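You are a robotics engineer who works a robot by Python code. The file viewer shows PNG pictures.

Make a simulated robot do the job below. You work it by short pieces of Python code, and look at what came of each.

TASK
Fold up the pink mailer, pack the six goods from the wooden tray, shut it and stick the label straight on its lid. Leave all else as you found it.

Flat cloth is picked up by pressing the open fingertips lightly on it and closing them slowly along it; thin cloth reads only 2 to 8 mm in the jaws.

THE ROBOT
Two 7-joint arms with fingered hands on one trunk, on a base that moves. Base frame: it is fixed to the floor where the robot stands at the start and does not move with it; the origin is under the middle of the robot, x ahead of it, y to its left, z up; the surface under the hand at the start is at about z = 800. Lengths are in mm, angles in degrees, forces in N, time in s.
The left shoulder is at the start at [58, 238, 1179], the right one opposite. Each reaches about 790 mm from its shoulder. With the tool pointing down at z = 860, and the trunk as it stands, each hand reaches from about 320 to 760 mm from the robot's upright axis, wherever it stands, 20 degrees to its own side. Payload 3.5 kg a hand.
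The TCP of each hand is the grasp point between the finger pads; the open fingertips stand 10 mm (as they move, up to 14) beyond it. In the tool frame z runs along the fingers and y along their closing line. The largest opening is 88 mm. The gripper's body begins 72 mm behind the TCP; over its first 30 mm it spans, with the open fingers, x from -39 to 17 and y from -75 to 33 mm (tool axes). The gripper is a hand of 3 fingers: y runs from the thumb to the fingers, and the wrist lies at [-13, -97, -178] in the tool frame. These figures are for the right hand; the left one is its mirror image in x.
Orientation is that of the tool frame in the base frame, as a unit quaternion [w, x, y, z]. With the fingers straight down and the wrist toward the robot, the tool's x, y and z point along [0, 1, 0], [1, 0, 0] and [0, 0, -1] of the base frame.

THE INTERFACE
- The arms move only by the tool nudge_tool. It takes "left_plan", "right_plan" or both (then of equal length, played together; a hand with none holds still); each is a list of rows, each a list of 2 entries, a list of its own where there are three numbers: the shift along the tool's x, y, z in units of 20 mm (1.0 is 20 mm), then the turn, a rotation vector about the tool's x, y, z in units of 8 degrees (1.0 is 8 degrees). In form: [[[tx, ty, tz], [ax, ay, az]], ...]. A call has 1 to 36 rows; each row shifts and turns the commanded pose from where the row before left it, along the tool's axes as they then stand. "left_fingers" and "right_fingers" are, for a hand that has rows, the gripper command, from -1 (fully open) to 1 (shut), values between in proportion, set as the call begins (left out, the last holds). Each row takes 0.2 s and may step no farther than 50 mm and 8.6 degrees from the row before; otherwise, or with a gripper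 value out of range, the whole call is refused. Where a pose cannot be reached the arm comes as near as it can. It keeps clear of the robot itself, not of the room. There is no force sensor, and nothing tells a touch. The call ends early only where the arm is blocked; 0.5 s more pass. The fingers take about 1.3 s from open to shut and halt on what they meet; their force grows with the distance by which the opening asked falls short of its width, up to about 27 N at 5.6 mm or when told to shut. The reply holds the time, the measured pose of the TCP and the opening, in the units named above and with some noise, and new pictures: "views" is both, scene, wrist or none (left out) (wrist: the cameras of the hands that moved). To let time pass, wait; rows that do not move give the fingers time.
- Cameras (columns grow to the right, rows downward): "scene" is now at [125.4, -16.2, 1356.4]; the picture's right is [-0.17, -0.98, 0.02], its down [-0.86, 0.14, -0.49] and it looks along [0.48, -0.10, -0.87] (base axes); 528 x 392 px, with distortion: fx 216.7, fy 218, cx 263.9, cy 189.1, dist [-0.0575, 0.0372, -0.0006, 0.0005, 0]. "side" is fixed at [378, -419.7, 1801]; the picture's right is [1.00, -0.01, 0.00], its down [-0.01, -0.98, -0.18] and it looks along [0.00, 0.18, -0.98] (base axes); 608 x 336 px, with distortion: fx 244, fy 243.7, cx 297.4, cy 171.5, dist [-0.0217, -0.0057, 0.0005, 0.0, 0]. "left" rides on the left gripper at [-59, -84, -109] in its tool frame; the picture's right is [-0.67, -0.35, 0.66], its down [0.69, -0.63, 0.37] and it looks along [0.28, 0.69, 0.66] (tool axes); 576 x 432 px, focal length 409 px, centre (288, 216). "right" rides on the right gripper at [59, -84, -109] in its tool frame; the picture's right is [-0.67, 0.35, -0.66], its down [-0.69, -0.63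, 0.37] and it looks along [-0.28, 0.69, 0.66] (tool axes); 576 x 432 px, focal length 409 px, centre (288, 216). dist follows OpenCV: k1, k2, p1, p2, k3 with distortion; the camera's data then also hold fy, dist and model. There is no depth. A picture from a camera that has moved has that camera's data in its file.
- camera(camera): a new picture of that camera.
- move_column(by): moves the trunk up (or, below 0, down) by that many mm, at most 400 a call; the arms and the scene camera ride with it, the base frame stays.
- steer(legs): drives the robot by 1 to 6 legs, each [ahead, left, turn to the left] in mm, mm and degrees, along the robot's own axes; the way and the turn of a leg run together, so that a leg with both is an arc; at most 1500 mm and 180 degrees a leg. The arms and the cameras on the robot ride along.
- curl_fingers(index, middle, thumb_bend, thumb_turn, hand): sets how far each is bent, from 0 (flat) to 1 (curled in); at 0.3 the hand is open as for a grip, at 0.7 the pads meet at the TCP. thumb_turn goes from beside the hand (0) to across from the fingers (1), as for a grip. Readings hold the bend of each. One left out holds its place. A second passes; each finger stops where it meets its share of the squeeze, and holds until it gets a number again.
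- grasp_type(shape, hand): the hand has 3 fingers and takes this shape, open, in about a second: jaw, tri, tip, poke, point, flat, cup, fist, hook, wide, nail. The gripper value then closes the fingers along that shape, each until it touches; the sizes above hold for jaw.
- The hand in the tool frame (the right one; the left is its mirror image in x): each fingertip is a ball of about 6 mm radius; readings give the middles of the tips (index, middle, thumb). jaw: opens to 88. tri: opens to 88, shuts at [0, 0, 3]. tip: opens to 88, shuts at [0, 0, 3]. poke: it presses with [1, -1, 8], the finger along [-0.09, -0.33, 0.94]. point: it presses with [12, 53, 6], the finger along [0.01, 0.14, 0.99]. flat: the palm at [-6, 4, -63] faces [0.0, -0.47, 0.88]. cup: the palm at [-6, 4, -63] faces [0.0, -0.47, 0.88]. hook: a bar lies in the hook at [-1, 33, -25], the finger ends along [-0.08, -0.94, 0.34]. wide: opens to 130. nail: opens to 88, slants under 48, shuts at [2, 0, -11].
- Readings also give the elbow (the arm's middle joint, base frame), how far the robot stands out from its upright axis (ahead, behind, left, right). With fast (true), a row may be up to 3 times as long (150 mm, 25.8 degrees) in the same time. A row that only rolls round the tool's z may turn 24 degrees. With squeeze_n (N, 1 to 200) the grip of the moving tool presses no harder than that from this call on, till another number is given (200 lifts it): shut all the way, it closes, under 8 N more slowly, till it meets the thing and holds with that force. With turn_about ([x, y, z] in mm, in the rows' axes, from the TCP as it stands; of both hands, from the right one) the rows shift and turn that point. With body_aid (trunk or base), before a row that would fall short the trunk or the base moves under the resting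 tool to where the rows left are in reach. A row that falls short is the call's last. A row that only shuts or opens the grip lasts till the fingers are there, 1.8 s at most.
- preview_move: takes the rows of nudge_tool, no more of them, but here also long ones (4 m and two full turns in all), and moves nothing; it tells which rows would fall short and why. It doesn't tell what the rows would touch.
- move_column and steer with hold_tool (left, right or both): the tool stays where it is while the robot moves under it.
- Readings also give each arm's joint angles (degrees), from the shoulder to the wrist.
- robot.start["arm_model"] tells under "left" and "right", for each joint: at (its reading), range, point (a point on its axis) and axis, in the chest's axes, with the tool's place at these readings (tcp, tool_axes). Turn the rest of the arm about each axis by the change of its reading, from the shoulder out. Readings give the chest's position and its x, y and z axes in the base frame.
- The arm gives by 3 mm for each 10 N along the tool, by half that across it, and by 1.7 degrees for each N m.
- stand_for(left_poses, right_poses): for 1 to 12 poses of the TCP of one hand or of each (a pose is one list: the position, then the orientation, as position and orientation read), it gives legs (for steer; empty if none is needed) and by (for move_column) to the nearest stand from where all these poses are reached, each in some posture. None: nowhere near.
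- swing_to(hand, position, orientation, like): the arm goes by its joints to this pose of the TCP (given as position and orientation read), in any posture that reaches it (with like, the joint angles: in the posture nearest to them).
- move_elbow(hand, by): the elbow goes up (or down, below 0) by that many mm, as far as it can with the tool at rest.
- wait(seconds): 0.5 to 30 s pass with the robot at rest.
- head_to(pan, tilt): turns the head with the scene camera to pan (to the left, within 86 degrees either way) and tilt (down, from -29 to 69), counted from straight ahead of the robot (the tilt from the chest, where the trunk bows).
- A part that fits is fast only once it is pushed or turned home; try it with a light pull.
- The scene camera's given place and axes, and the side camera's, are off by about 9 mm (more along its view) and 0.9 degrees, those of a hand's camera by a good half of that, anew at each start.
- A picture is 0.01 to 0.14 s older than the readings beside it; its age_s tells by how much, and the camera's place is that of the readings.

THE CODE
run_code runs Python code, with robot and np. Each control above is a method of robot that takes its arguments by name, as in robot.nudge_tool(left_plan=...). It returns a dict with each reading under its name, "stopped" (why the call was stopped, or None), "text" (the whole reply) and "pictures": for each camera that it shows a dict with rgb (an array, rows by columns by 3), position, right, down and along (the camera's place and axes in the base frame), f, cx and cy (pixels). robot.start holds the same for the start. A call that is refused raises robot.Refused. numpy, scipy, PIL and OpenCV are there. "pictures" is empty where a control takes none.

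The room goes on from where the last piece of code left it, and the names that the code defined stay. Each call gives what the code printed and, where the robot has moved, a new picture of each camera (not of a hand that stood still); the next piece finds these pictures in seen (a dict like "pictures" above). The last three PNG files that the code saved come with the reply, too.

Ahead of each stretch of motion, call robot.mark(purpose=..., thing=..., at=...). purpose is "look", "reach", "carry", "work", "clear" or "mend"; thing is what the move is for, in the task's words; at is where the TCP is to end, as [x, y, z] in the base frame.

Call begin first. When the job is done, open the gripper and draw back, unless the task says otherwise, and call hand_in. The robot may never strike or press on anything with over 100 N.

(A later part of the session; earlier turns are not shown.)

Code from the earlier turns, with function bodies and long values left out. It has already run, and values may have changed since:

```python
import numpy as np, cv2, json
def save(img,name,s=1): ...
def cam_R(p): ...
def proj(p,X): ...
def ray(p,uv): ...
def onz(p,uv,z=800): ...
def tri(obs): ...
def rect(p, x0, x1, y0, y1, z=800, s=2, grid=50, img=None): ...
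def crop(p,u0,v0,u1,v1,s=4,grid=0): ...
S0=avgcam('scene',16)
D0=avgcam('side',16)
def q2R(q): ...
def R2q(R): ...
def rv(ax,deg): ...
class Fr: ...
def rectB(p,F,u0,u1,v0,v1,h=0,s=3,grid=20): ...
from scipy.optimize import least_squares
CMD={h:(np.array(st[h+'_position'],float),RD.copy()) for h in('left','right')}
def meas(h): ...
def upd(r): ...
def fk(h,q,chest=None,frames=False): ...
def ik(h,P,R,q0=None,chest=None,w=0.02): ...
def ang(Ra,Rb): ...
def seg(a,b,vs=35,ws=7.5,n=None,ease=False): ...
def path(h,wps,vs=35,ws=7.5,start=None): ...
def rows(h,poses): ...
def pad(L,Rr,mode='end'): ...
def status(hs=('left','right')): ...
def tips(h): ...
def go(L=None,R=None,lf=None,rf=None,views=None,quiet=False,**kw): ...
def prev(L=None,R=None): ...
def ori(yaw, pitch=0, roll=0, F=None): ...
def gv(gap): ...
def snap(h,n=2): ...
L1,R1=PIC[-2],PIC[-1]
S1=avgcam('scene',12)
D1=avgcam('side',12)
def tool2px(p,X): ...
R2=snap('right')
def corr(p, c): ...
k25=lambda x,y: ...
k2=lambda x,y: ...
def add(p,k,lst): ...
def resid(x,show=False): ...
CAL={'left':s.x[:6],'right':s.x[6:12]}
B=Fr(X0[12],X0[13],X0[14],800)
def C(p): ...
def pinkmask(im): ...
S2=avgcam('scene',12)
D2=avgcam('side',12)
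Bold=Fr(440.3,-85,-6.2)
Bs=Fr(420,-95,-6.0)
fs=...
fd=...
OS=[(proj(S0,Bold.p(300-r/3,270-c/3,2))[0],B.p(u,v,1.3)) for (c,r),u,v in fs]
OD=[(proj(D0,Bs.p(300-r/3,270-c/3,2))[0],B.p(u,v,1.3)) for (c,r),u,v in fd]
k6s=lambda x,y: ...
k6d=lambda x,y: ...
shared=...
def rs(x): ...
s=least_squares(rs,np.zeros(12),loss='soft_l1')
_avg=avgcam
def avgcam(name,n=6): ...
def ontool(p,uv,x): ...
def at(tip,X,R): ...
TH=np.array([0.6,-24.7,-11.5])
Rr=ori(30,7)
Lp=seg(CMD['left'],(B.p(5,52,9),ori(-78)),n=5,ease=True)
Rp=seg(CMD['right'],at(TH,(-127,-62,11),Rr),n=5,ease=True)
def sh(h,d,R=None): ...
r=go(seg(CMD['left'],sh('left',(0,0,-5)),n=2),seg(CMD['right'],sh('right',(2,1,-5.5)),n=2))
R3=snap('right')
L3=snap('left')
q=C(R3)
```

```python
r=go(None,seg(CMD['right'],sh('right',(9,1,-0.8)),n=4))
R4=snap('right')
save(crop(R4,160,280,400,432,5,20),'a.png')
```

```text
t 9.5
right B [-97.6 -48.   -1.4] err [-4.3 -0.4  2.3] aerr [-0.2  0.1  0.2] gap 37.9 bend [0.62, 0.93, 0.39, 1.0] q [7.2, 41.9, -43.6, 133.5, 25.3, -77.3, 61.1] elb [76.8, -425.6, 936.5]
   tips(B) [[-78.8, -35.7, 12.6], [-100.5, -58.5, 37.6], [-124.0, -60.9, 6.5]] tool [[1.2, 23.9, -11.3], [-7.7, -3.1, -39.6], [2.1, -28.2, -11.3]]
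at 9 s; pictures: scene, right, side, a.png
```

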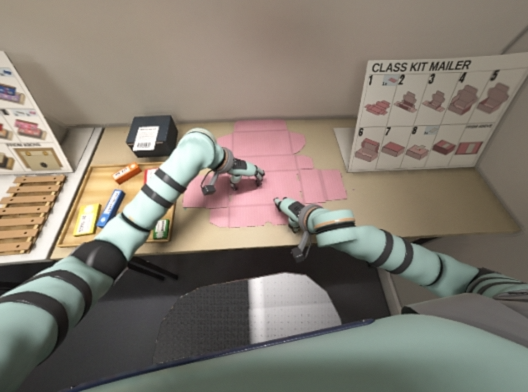

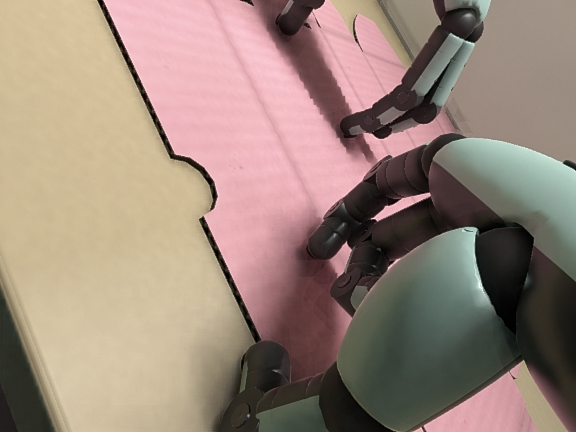

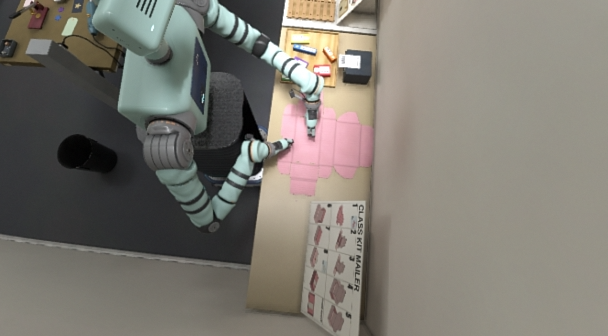

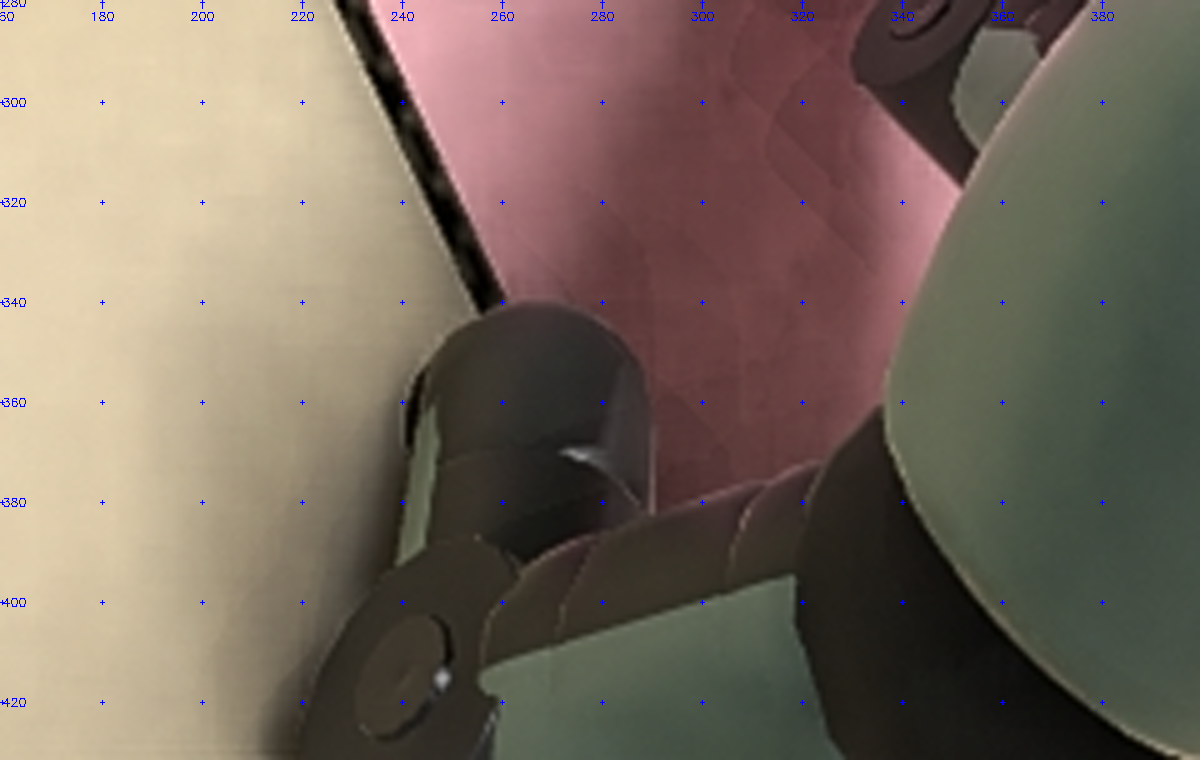

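```python
c0=CMD['right']
def arcd(phi,r=61): return np.array([r*(1-np.cos(np.radians(phi))),0,r*np.sin(np.radians(phi))])
P=[(c0[0]+B.R@arcd(a),c0[1]) for a in(2,4,7,10,14)]
r=go(None,P)
R5=snap('right')
save(crop(R5,160,280,400,432,5,20),'a.png')
```

```text
t 11.0
right B [-91.2 -46.7  11.7] err [0.3 0.8 0.6] aerr [ 0.  -0.1  0.2] gap 35.7 bend [0.62, 0.93, 0.43, 1.0] q [8.8, 42.6, -42.8, 135.2, 27.9, -79.9, 62.2] elb [80.8, -430.0, 938.8]
   tips(B) [[-72.5, -34.5, 25.9], [-94.2, -57.4, 50.6], [-114.3, -58.5, 20.8]] tool [[1.2, 23.9, -11.3], [-7.7, -3.1, -39.6], [1.4, -24.6, -12.2]]
at 11 s; pictures: scene, right, left, side, a.png
```

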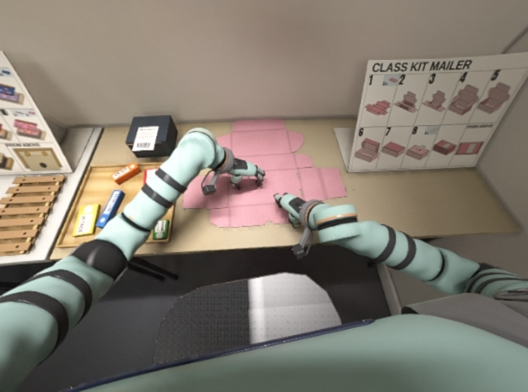

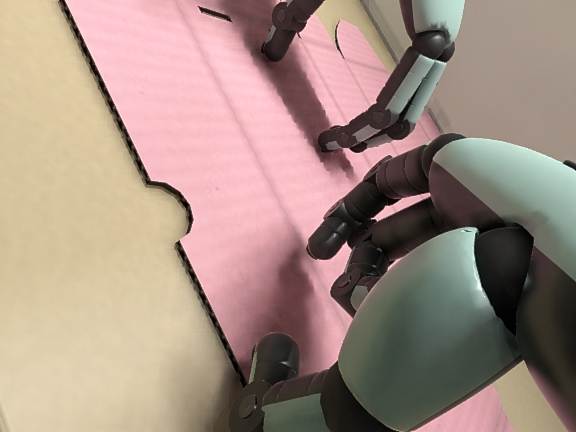

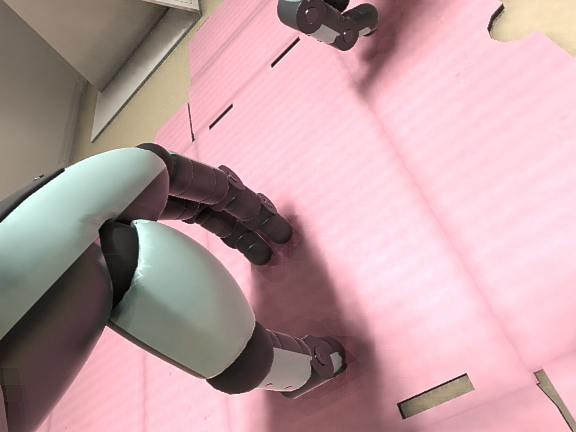

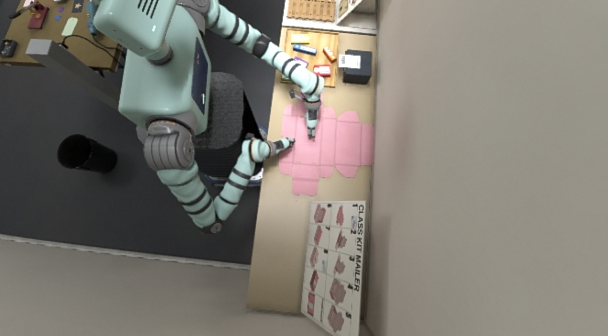

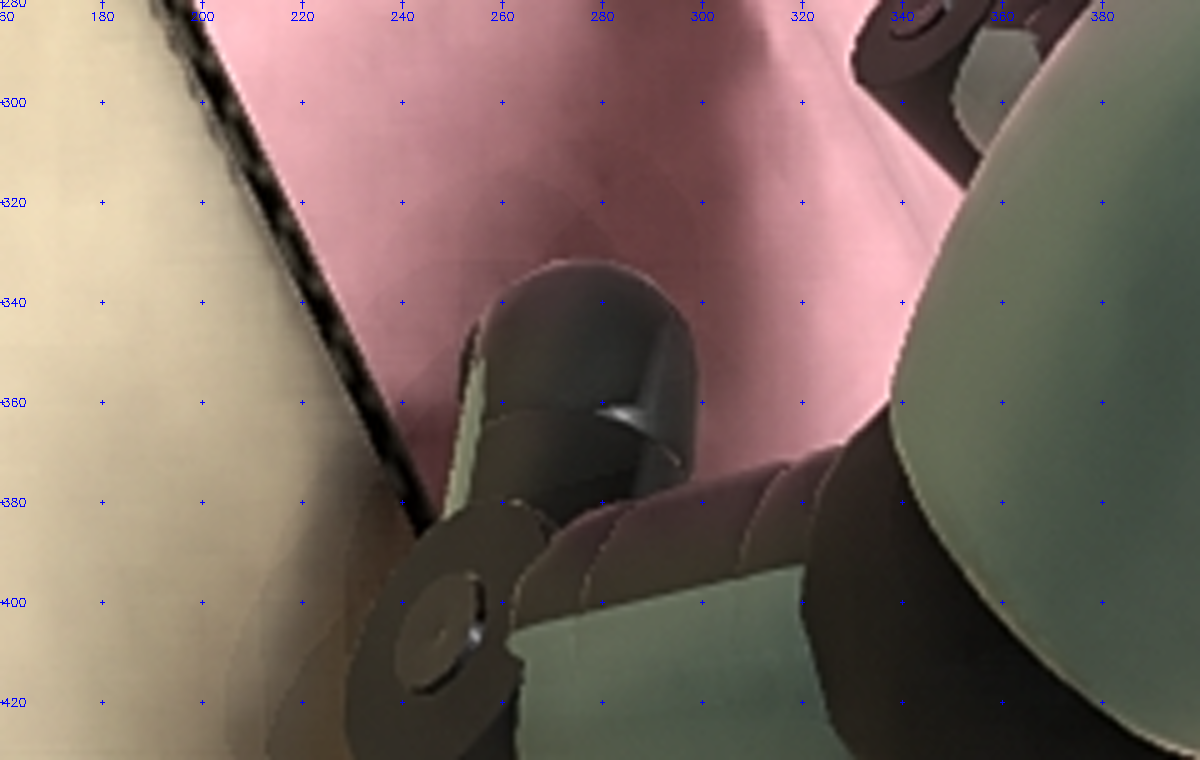

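```python
L5=snap('left')
a=[rectB(C(p),B,-130,-40,-70,110,1.3,4.5,10) for p in(R3,R4,R5)]
b=[rectB(C(p),B,-130,-40,-70,110,1.3,4.5,10) for p in(L3,L5)]
save(np.vstack([np.hstack([a[0],a[1]]),np.hstack([a[2],a[2]*0]),np.hstack(b)]),'a.png')
save(np.hstack([crop(R3,150,120,270,260,6),crop(R5,110,150,230,290,6)]),'b.png')
status()
```

```text
left B [ 3.7 51.1 12.2] err [-1.3 -0.9  8.2] aerr [-0.1 -0.1  0.2] gap 48.0 bend [0.46, 0.47, 0.51, 1.0] q [40.9, 12.0, -35.8, 86.7, 78.4, -88.8, -10.0] elb [247.7, 257.7, 942.6]
   tips(B) [[6.3, 18.8, 9.0], [19.7, 21.4, 9.6], [-0.9, 77.7, 10.5]] tool [[-4.2, 32.1, 3.3], [9.4, 32.4, 2.7], [1.1, -27.0, 1.6]]
right B [-91.2 -46.7  11.7] err [0.3 0.8 0.6] aerr [ 0.  -0.1  0.2] gap 35.7 bend [0.62, 0.93, 0.43, 1.0] q [8.8, 42.6, -42.8, 135.2, 27.9, -79.9, 62.2] elb [80.8, -430.0, 938.8]
   tips(B) [[-72.5, -34.5, 25.9], [-94.2, -57.4, 50.6], [-114.3, -58.5, 20.8]] tool [[1.2, 23.9, -11.3], [-7.7, -3.1, -39.6], [1.4, -24.6, -12.2]]
at 11 s; pictures: a.png, b.png
```

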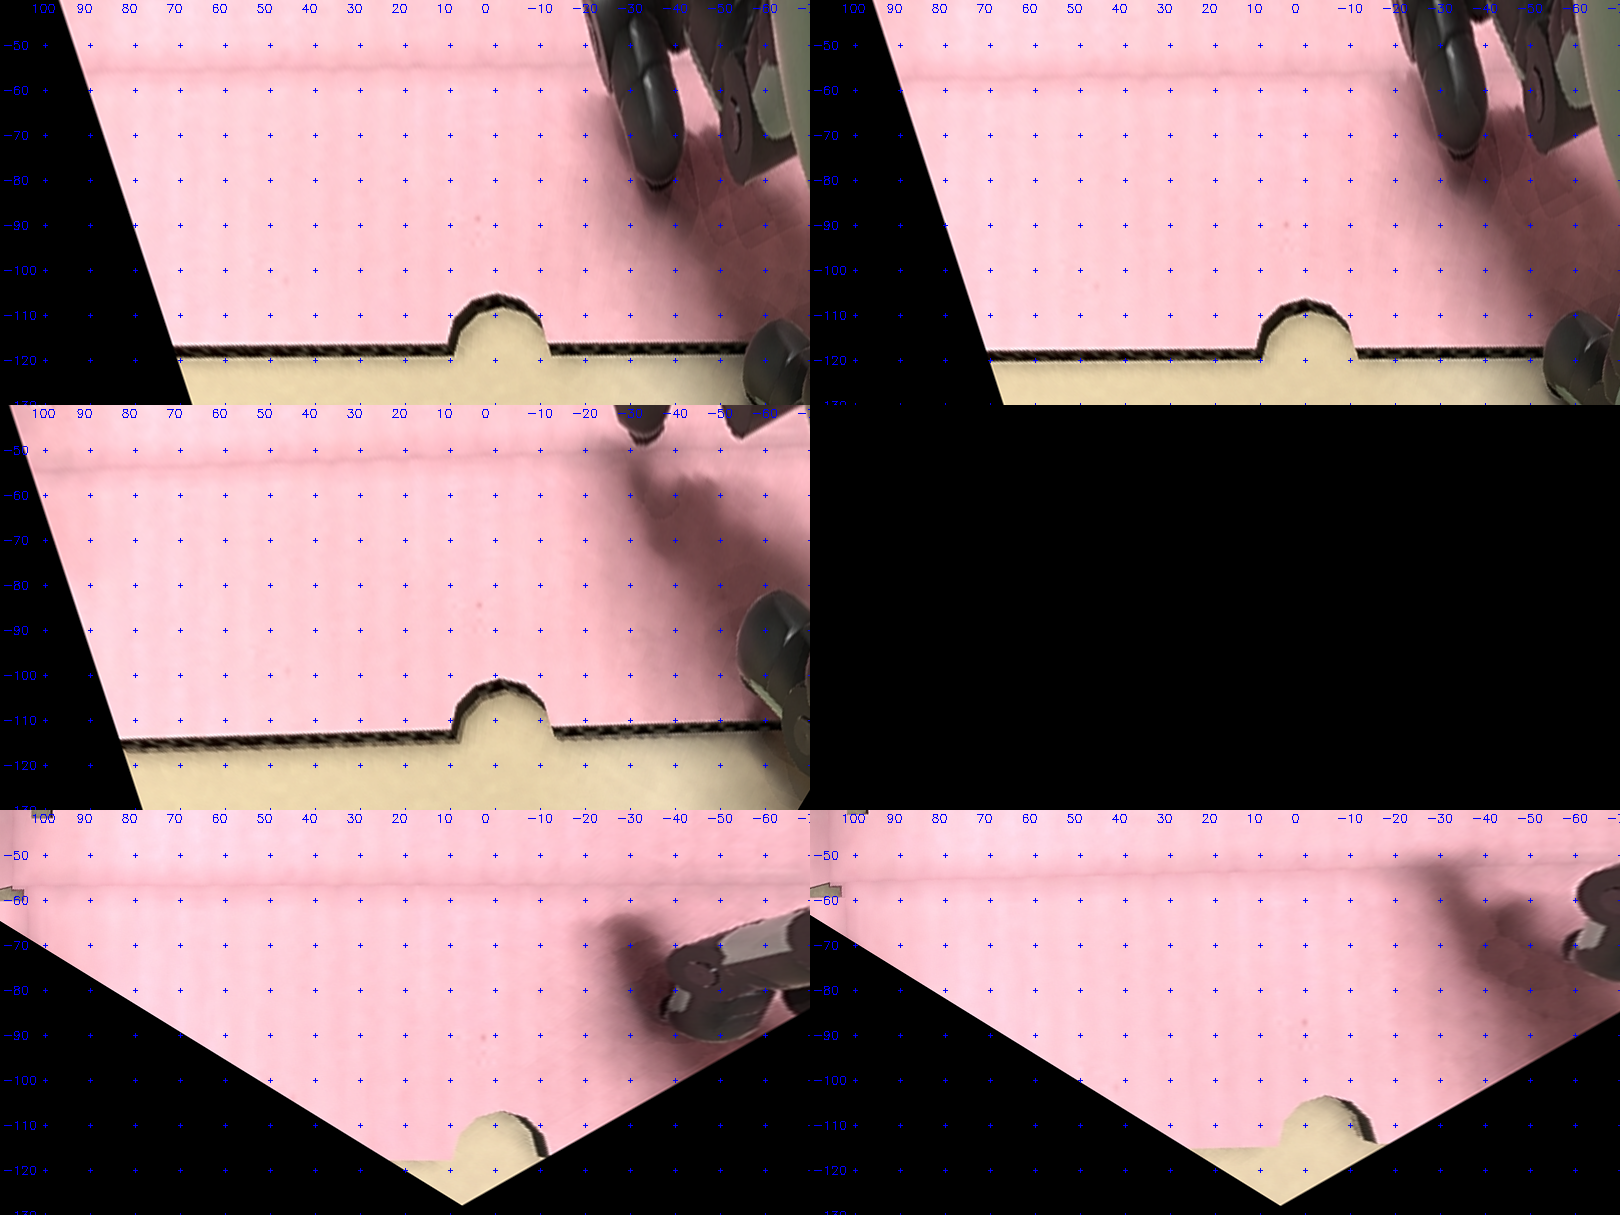

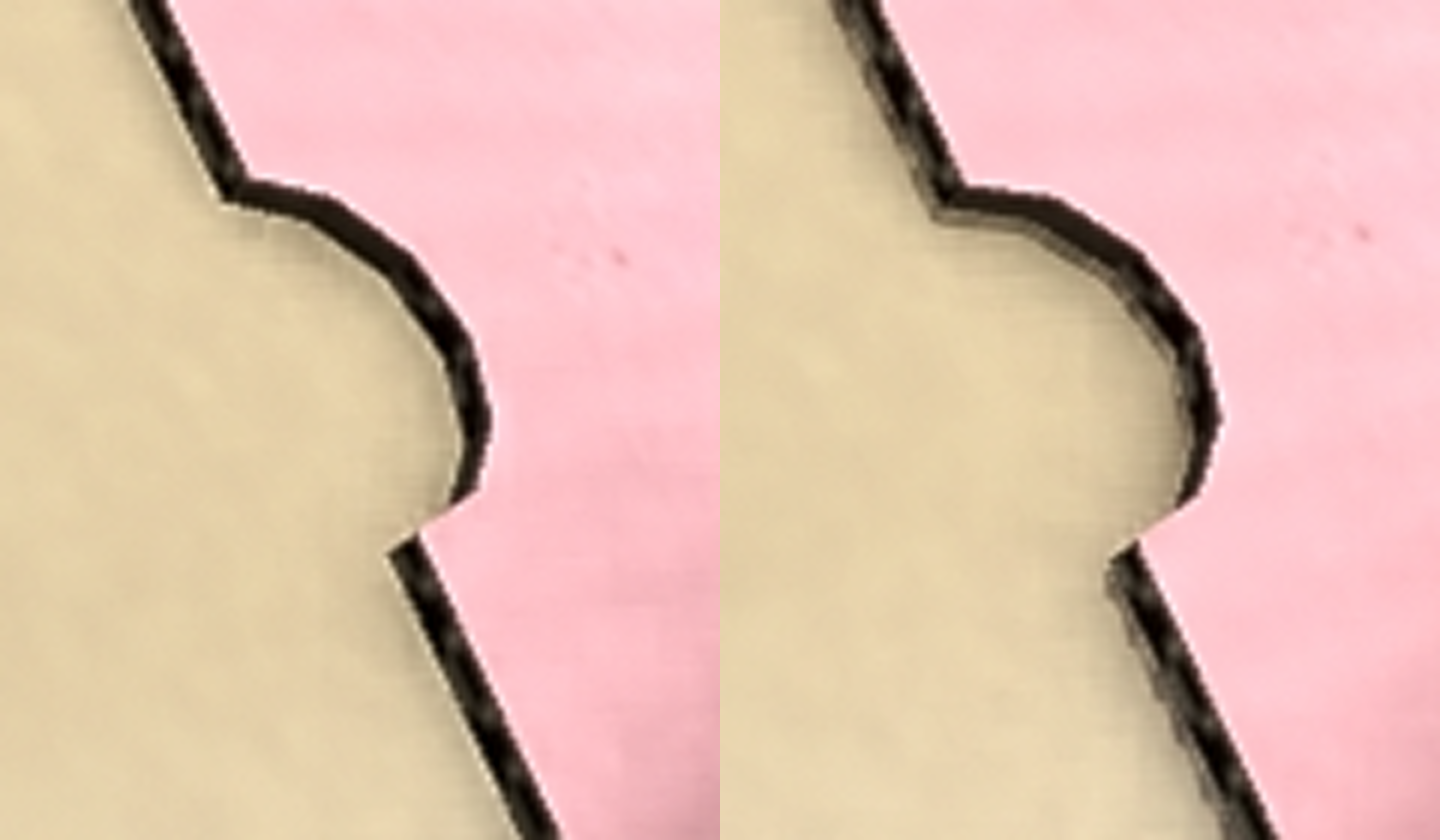

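```python
robot.mark(purpose='work',thing='pink mailer: raise the front wall by its edge',at=list(at(TH,(-100,-50,38),Rr)[0]))
v=-48; e=-111.5
pts=[(-122,v-4,15),(-122,v-1,8),(-120.5,v,6.2),(-118.5,v,6.2),(-116.5,v,6.2),(-115,v,6.4)]
for a,x in((1.5,.7),(3.5,1.3),(6,2),(9,2.6),(13,3.2),(17,3.7),(21,4.1),(25,4.5),(29,4.8)):
    pts.append(tuple(np.array([-115+x,v,6.4])+arcd(a)))
r=go(None,[at(TH,p,Rr) for p in pts])
R6=snap('right');L6=snap('left'); status(['left'])
```

```text
t 14.5
right B [-85.7 -34.6  26.6] err [-5.9  1.  -1. ] aerr [ 0.  -0.1  0. ] gap 37.1 bend [0.62, 0.93, 0.43, 1.0] q [11.4, 39.5, -41.8, 135.6, 31.5, -85.4, 62.8] elb [100.5, -411.1, 931.7]
   tips(B) [[-67.0, -22.4, 40.8], [-88.8, -45.2, 65.5], [-108.1, -45.3, 35.7]] tool [[1.2, 23.9, -11.3], [-7.7, -3.1, -39.6], [1.9, -23.4, -12.1]]
left B [ 3.  51.7 13. ] err [-2.  -0.3  9. ] aerr [-0.1 -0.2  0. ] gap 48.2 bend [0.45, 0.46, 0.5, 1.0] q [40.9, 11.9, -35.8, 86.5, 78.3, -88.7, -10.2] elb [246.1, 260.1, 940.2]
   tips(B) [[4.7, 18.4, 9.5], [19.0, 22.0, 10.4], [-1.5, 78.3, 11.3]] tool [[-5.3, 32.9, 3.6], [9.4, 32.4, 2.7], [1.1, -27.0, 1.6]]
at 14 s; pictures: scene, right, side
```

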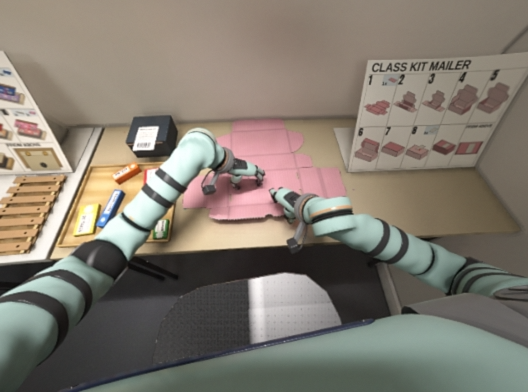

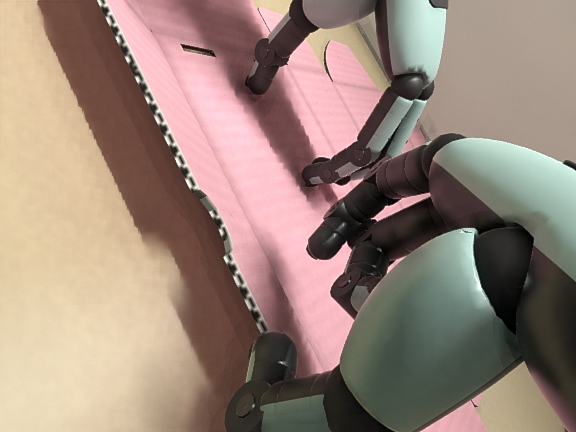

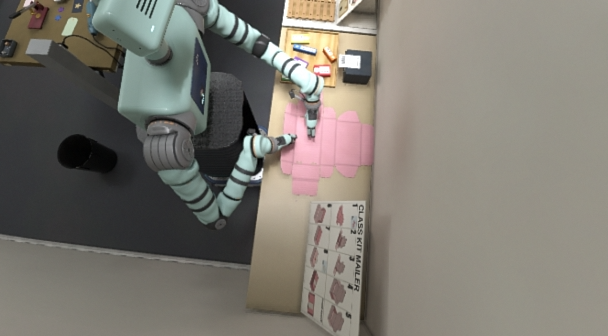

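```python
def boxmodel(f=0,b=0,ears=(0,0,0,0),sl=(0,0,0),sr=(0,0,0),lid=0,wings=(0,0),flap=0):
    # returns dict name-> 3D outline in box frame (h of flat sheet top = 1.3); ears: FL,FR,BL,BR
    def hinge(T,p,ax,a):
        R=rv(ax,a); M=np.eye(4); M[:3,:3]=R; M[:3,3]=np.array(p)-R@np.array(p); return T@M
    def ap(T,pts): P=np.array([(u,v,1.3) for u,v in pts]); return P@T[:3,:3].T+T[:3,3]
    I=np.eye(4); o={}; z=1.0
    o['floor']=ap(I,[(56.5,107.3),(56.5,-107.3),(-56.5,-107.3),(-56.5,107.3)])
    for su in(1,-1):
        for sv in(1,-1): o['slot%d%d'%(su,sv)]=ap(I,[(su*18,sv*99.3),(su*41.6,sv*99.3),(su*41.6,sv*103.6),(su*18,sv*103.6)])
    Tf=hinge(I,(-56.5,0,z),(0,1,0),f); Tb=hinge(I,(56.5,0,z),(0,-1,0),b)
    notch=[(-117.4+11*np.sin(t),11.3*np.cos(t)) for t in np.linspace(0,np.pi,7)]
    o['front']=ap(Tf,[(-56.5,104.5),(-117.4,104.5)]+notch+[(-117.4,-104.5),(-56.5,-104.5)])
    o['back']=ap(Tb,[(56.5,104.5),(117,104.5),(117,-104.5),(56.5,-104.5)])
    for n,T,su,sv,a in(('eFL',Tf,-1,1,ears[0]),('eFR',Tf,-1,-1,ears[1]),('eBL',Tb,1,1,ears[2]),('eBR',Tb,1,-1,ears[3])):
        o[n]=ap(hinge(T,(0,sv*104.5,z),(sv,0,0),a),[(su*u,sv*v) for u,v in[(60,104.5),(60,153),(63.5,157),(98,157),(113,132.2),(115,104.5)]])
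    for n,sv,a in(('L',1,sl),('R',-1,sr)):
        T1=hinge(I,(0,sv*107.3,z),(sv,0,0),a[0]); T2=hinge(T1,(0,sv*170,z),(sv,0,0),a[1]); T3=hinge(T2,(0,sv*176,z),(sv,0,0),a[2])
        o['outer'+n]=ap(T1,[(57,sv*107.3),(57,sv*170),(-57,sv*170),(-57,sv*107.3)])
        o['strip'+n]=ap(T2,[(52.5,sv*170),(52.5,sv*176),(-52.5,sv*176),(-52.5,sv*170)])
        o['inner'+n]=ap(T3,[(u,sv*v) for u,v in[(52,176),(49.6,235),(40,235),(39,238),(21,238),(20,235),(-20,235),(-21,238),(-39,238),(-40,235),(-49.6,235),(-52,176)]])
    Tl=hinge(Tb,(117,0,z),(0,-1,0),lid); o['lid']=ap(Tl,[(117,97),(225.5,97),(225.5,-97),(117,-97)])
    for n,sv,a in(('wL',1,wings[0]),('wR',-1,wings[1])):
        o[n]=ap(hinge(Tl,(0,sv*97,z),(sv,0,0),a),[(u,sv*v) for u,v in[(119,97),(121,107),(128,119),(139,131),(152,141),(164.5,148.6),(201,148.6),(218,97)]])
    o['flap']=ap(hinge(Tl,(225.5,0,z),(0,-1,0),flap),[(225.5,92),(264,92),(273,88),(280,77),(280,-77),(273,-88),(264,-92),(225.5,-92)])
    return o
def overlay(p,model,F=None,box=None,s=2.5,only=None,grid=0):
    F=B if F is None else F; H,W=p['rgb'].shape[:2]; u0,v0,u1,v1=box or(0,0,W,H)
    im=crop(p,u0,v0,u1,v1,s,grid); q=C(p)
    for n,P in model.items():
        if only and not any(n.startswith(k) for k in only): continue
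        P=F.p(P); P=np.vstack([np.linspace(P[i],P[(i+1)%len(P)],8) for i in range(len(P))])
        dep=(P-q['position'])@q['along']; uv=(proj(q,P)-[u0-.5,v0-.5])*s
        for i in range(len(P)-1):
            if dep[i]>15 and dep[i+1]>15 and np.abs(uv[i:i+2]).max()<5000: cv2.line(im,tuple(uv[i].round().astype(int).tolist()),tuple(uv[i+1].round().astype(int).tolist()),(0,120,255),1,cv2.LINE_AA)
    return im
B0=B
B1=Fr(*B0.p(3,-0.5,0)[:2],B0.th+1.9)
m=boxmodel(f=30)
save(overlay(L6,m,B1),'a.png');save(overlay(R6,m,B1),'b.png');S=avgcam('scene',6);save(overlay(S,m,B1,(170,110,360,240),7),'c.png')
```

```text
at 14 s; pictures: a.png, b.png, c.png
```

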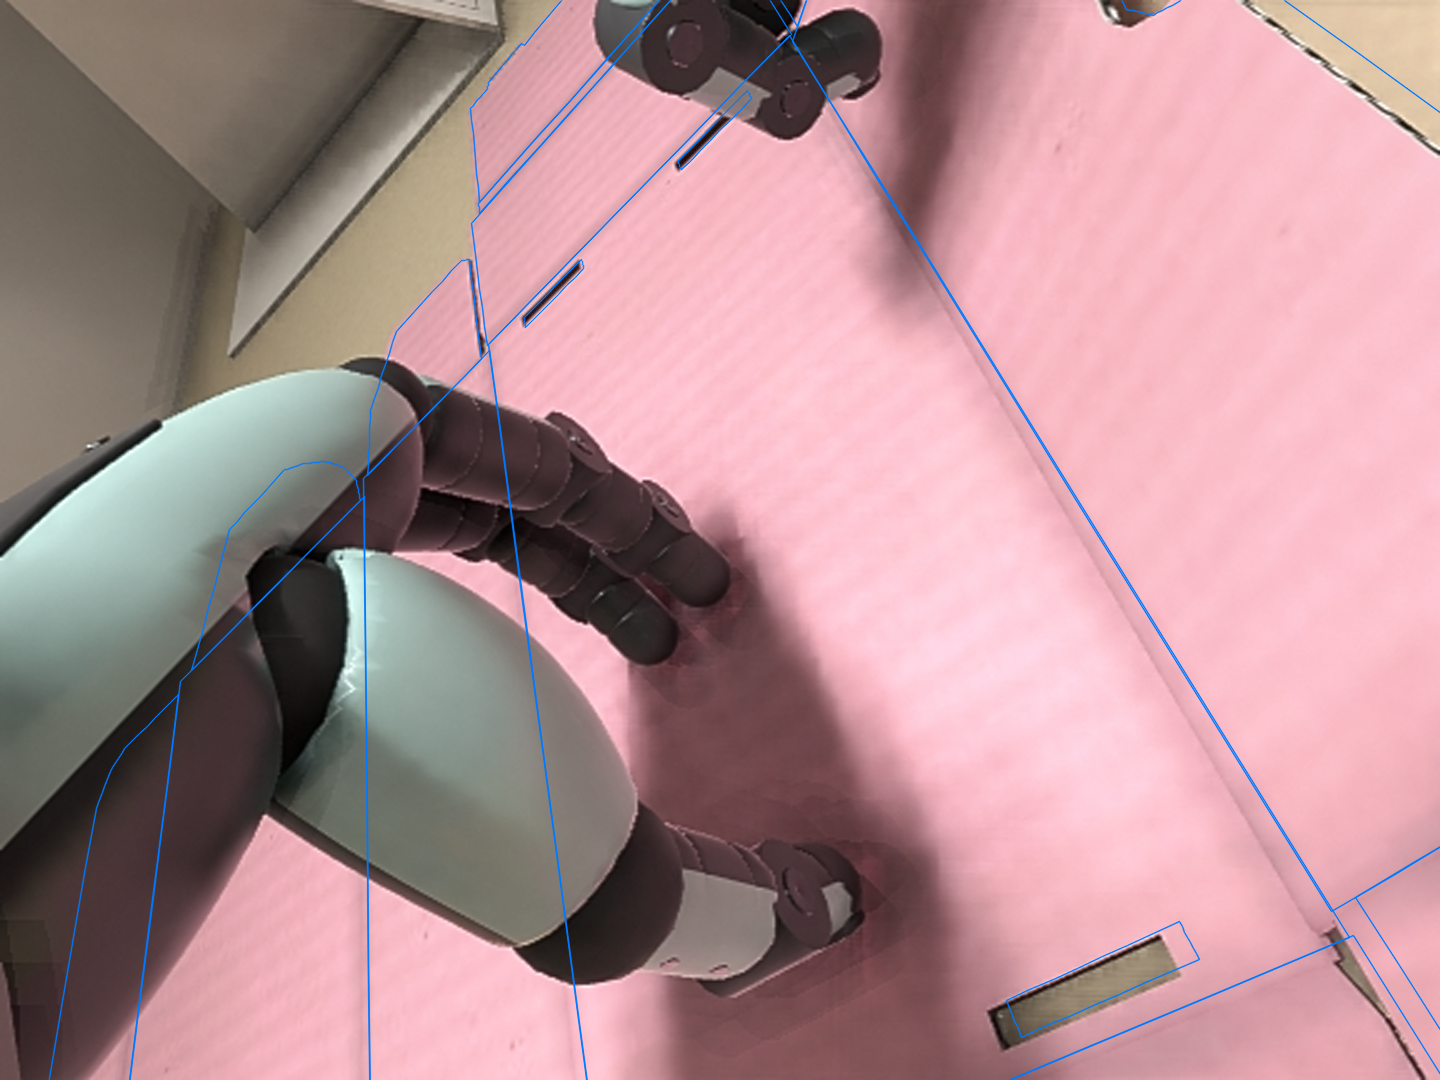

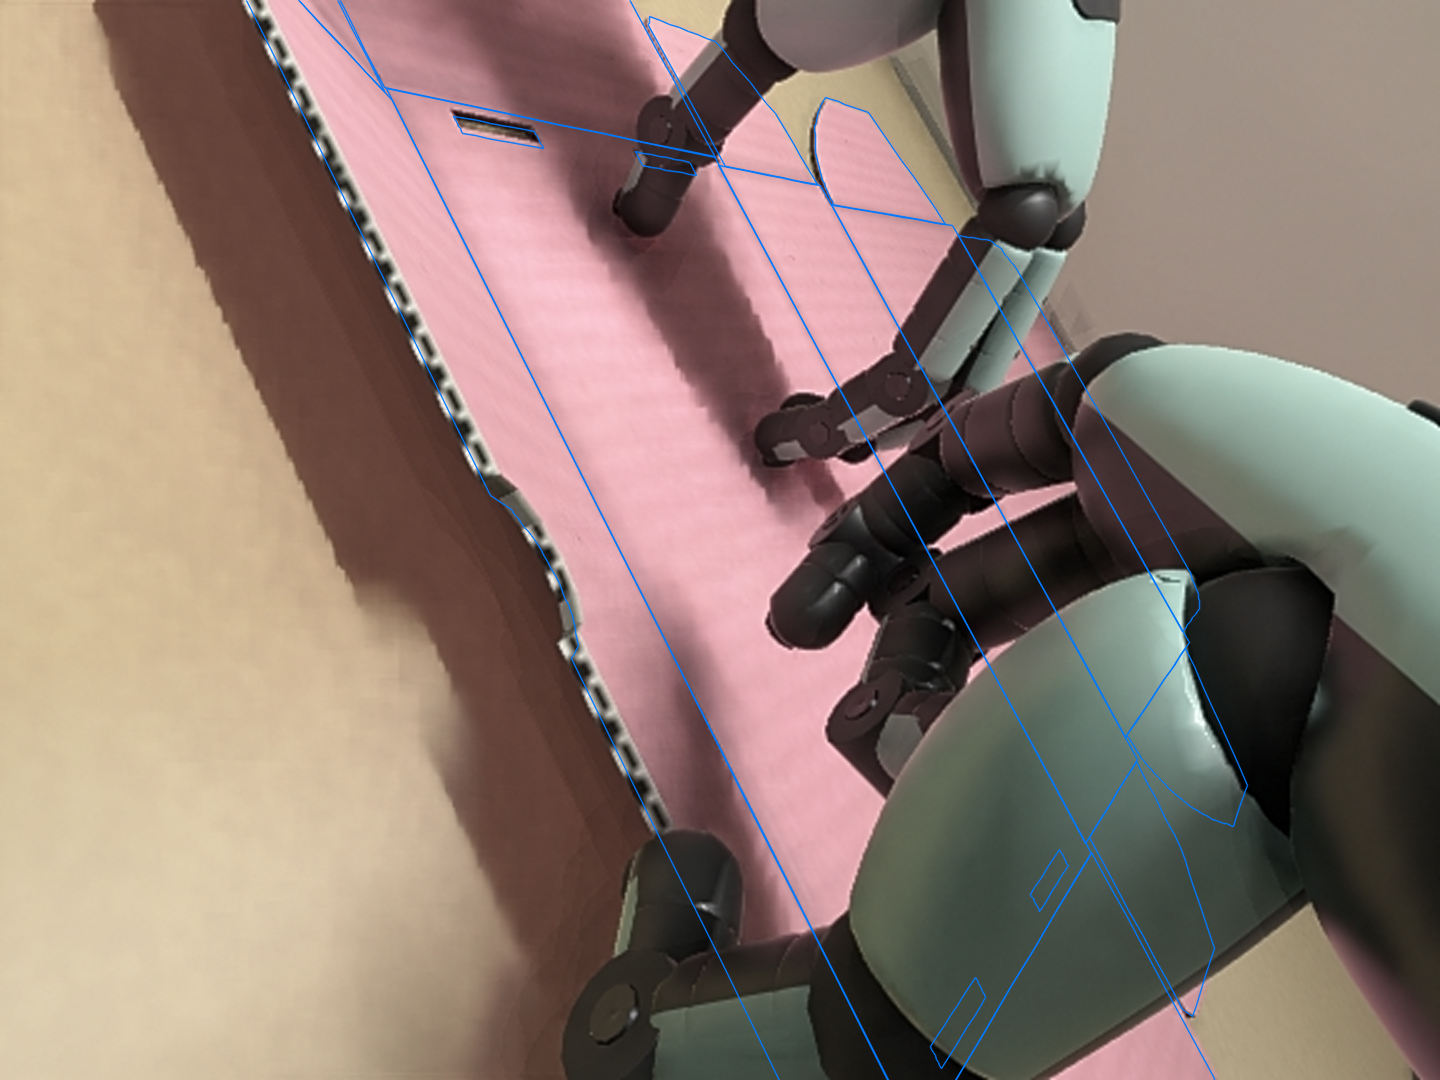

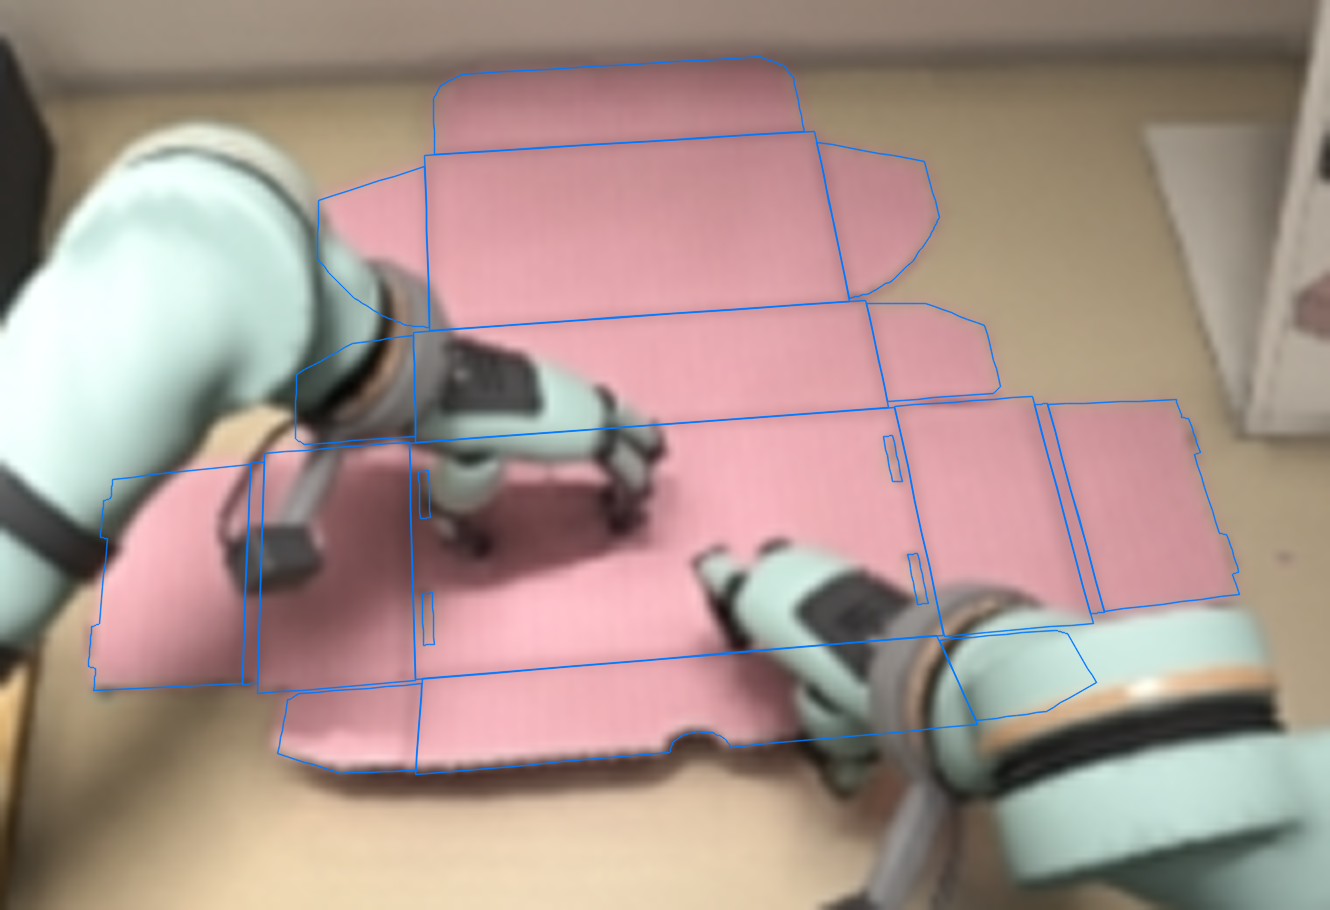

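```python
B=Fr(*B0.p(4,0.5,0)[:2],B0.th+1.3); Rr=CMD['right'][1]
print(B.inv(CMD['right'][0]+Rr@TH))
def edgeF(phi,r=61): return np.array([-56.5-r*np.cos(np.radians(phi)),0,r*np.sin(np.radians(phi))])
v=-48
pts=[edgeF(a,61-pl)+np.array([-5.3,v,2.6]) for a,pl in((37,4),(43,3.5),(49,3),(55,2.6),(61,2.4))]
pts+=[(-97,v,58),(-106,v,52),(-113,v,42)]
r=go(None,[at(TH,p,Rr) for p in pts])
R7=snap('right');L7=snap('left'); S=avgcam('scene',4)
m=boxmodel(f=45)
save(overlay(R7,m,s=2),'b.png');save(overlay(S,m,None,(170,110,360,240),6),'c.png')
```

```text
[-107.62471237  -46.07014027   35.97338684]
t 16.5
right B [-90.6 -34.9  33.4] err [-0.6  1.1 -0.2] aerr [-0.1 -0.3  0. ] gap 35.4 bend [0.62, 0.93, 0.43, 1.0] q [11.7, 40.1, -41.8, 137.0, 32.2, -86.8, 63.8] elb [97.9, -417.7, 933.5]
   tips(B) [[-71.6, -23.1, 47.6], [-94.0, -45.4, 72.3], [-112.9, -45.8, 42.5]] tool [[1.2, 23.9, -11.3], [-7.7, -3.1, -39.6], [1.2, -23.5, -12.2]]
at 16 s; pictures: scene, right, side, b.png, c.png
```

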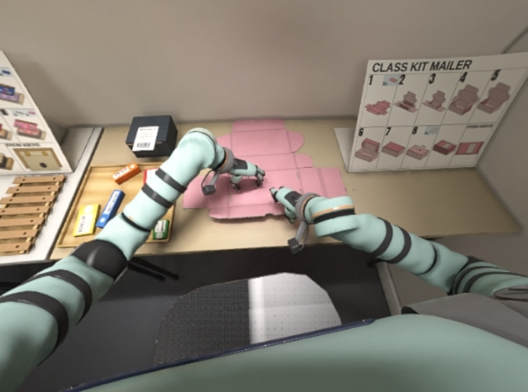

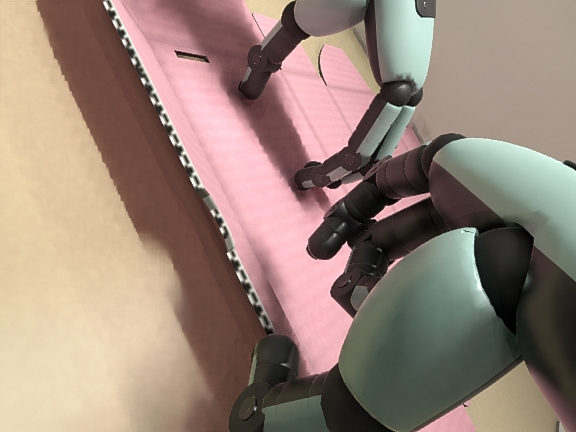

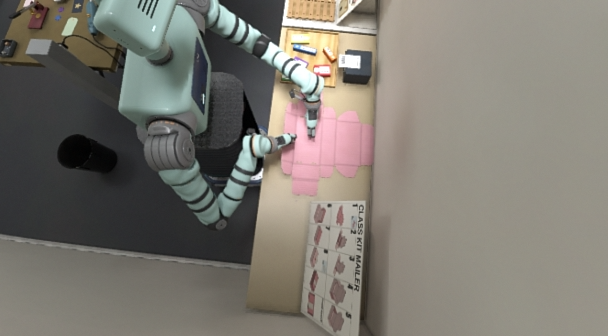

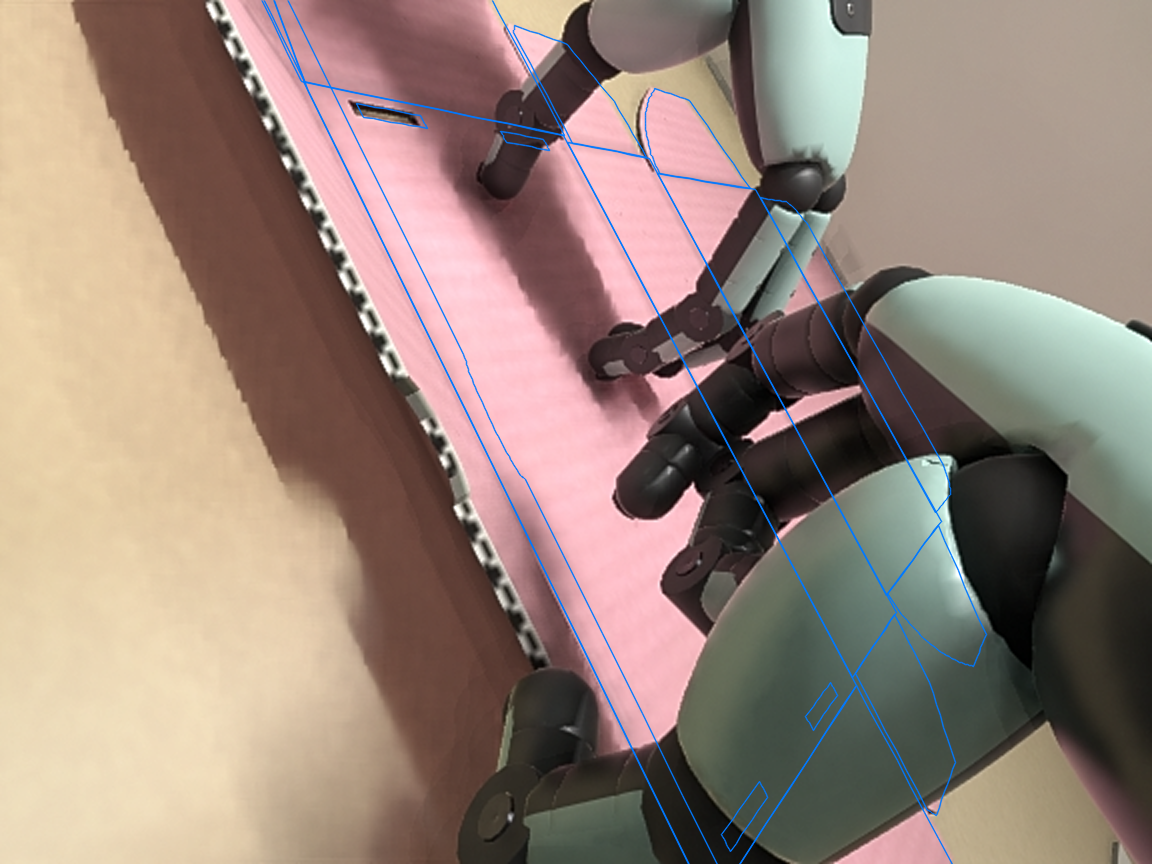

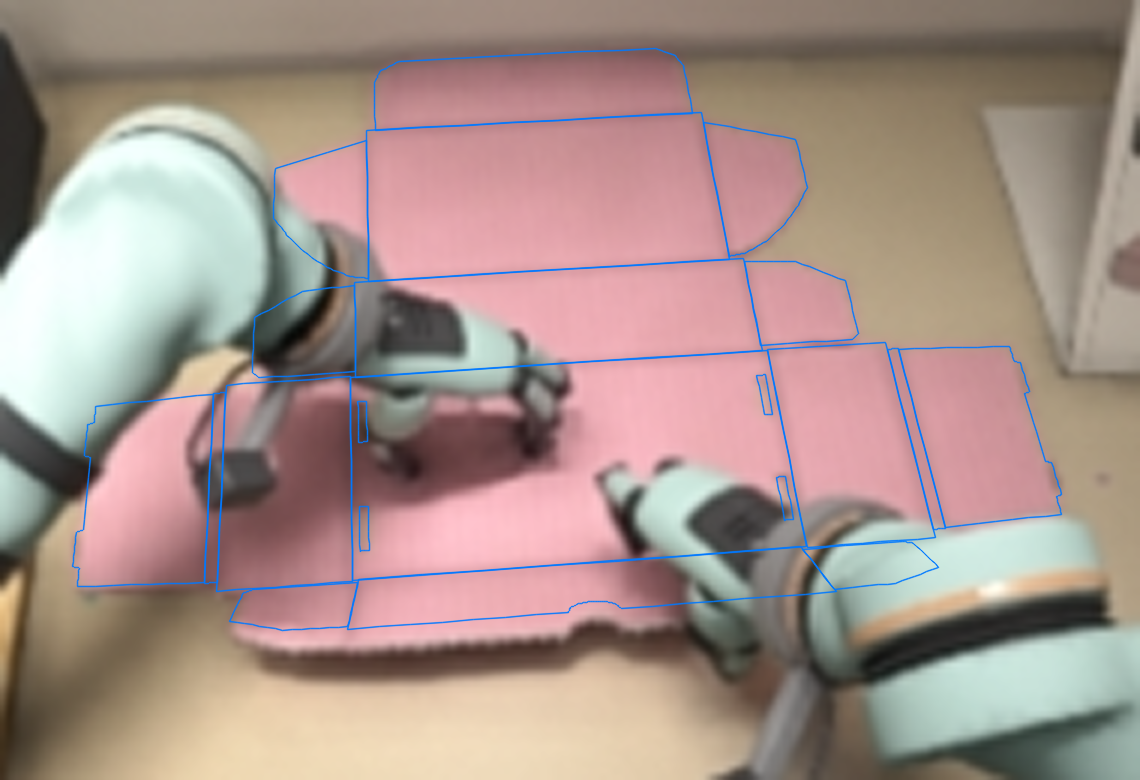

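```python
pts=[(-120,v,37),(-124,v,26),(-120,v,16),(-112,v,13)]
r=go(None,[at(TH,p,Rr) for p in pts])
R8=snap('right'); S=avgcam('scene',4)
m=boxmodel(f=33)
save(overlay(R8,m,s=2),'b.png')
```

```text
t 17.6
right B [-91.5 -34.3   6. ] err [-2.5  1.8  1.4] aerr [ 0.  -0.1  0.2] gap 36.7 bend [0.62, 0.93, 0.42, 1.0] q [10.0, 40.1, -43.8, 132.8, 27.0, -80.0, 61.9] elb [89.7, -419.3, 930.0]
   tips(B) [[-72.6, -22.5, 20.2], [-94.8, -44.9, 44.9], [-115.4, -45.9, 14.6]] tool [[1.2, 23.9, -11.3], [-7.7, -3.1, -39.6], [1.4, -25.2, -11.8]]
at 18 s; pictures: scene, right, side, b.png
```

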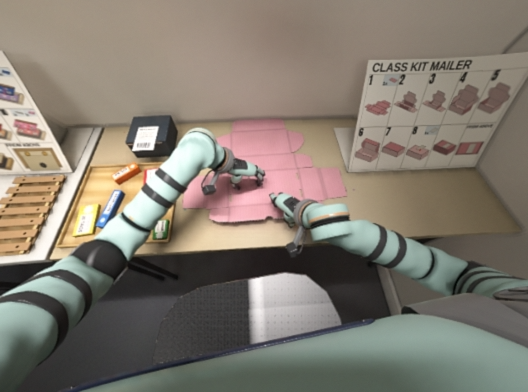

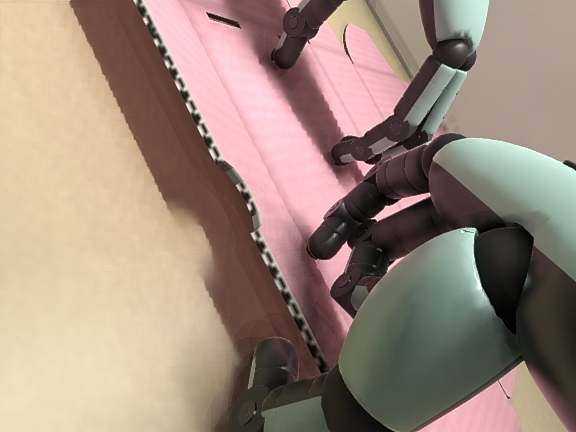

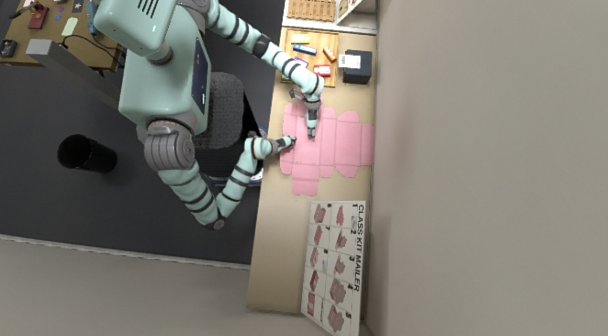

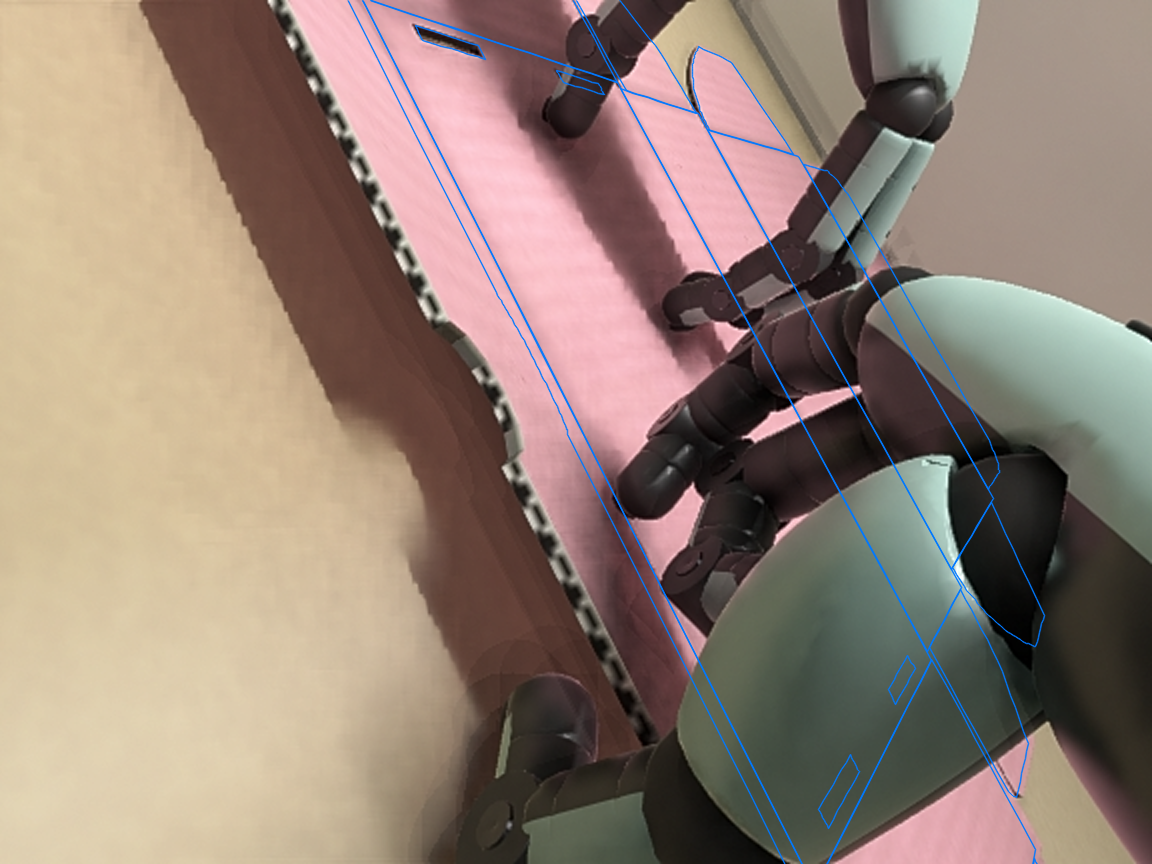

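```python
def fitang(p,uv,fun,a0,F=None):
    F=B if F is None else F
    s=least_squares(lambda a:(proj(C(p),F.p(fun(a[0])))[0]-np.array(uv)),[a0]); return s.x[0].round(1),s.fun.round(1)
print(fitang(R8,k2(523,459),lambda a:boxmodel(f=a)['front'][8],25))
print(fitang(R7,k2(472,502),lambda a:boxmodel(f=a)['front'][8],25))
print(fitang(R6,k25(580,630),lambda a:boxmodel(f=a)['front'][8],25))
```

```text
(np.float64(26.3), array([-0.5, -0.9]))
(np.float64(36.5), array([0.8, 1.5]))
(np.float64(31.8), array([0.8, 1.6]))
at 18 s; pictures: none, as the robot has not moved
```

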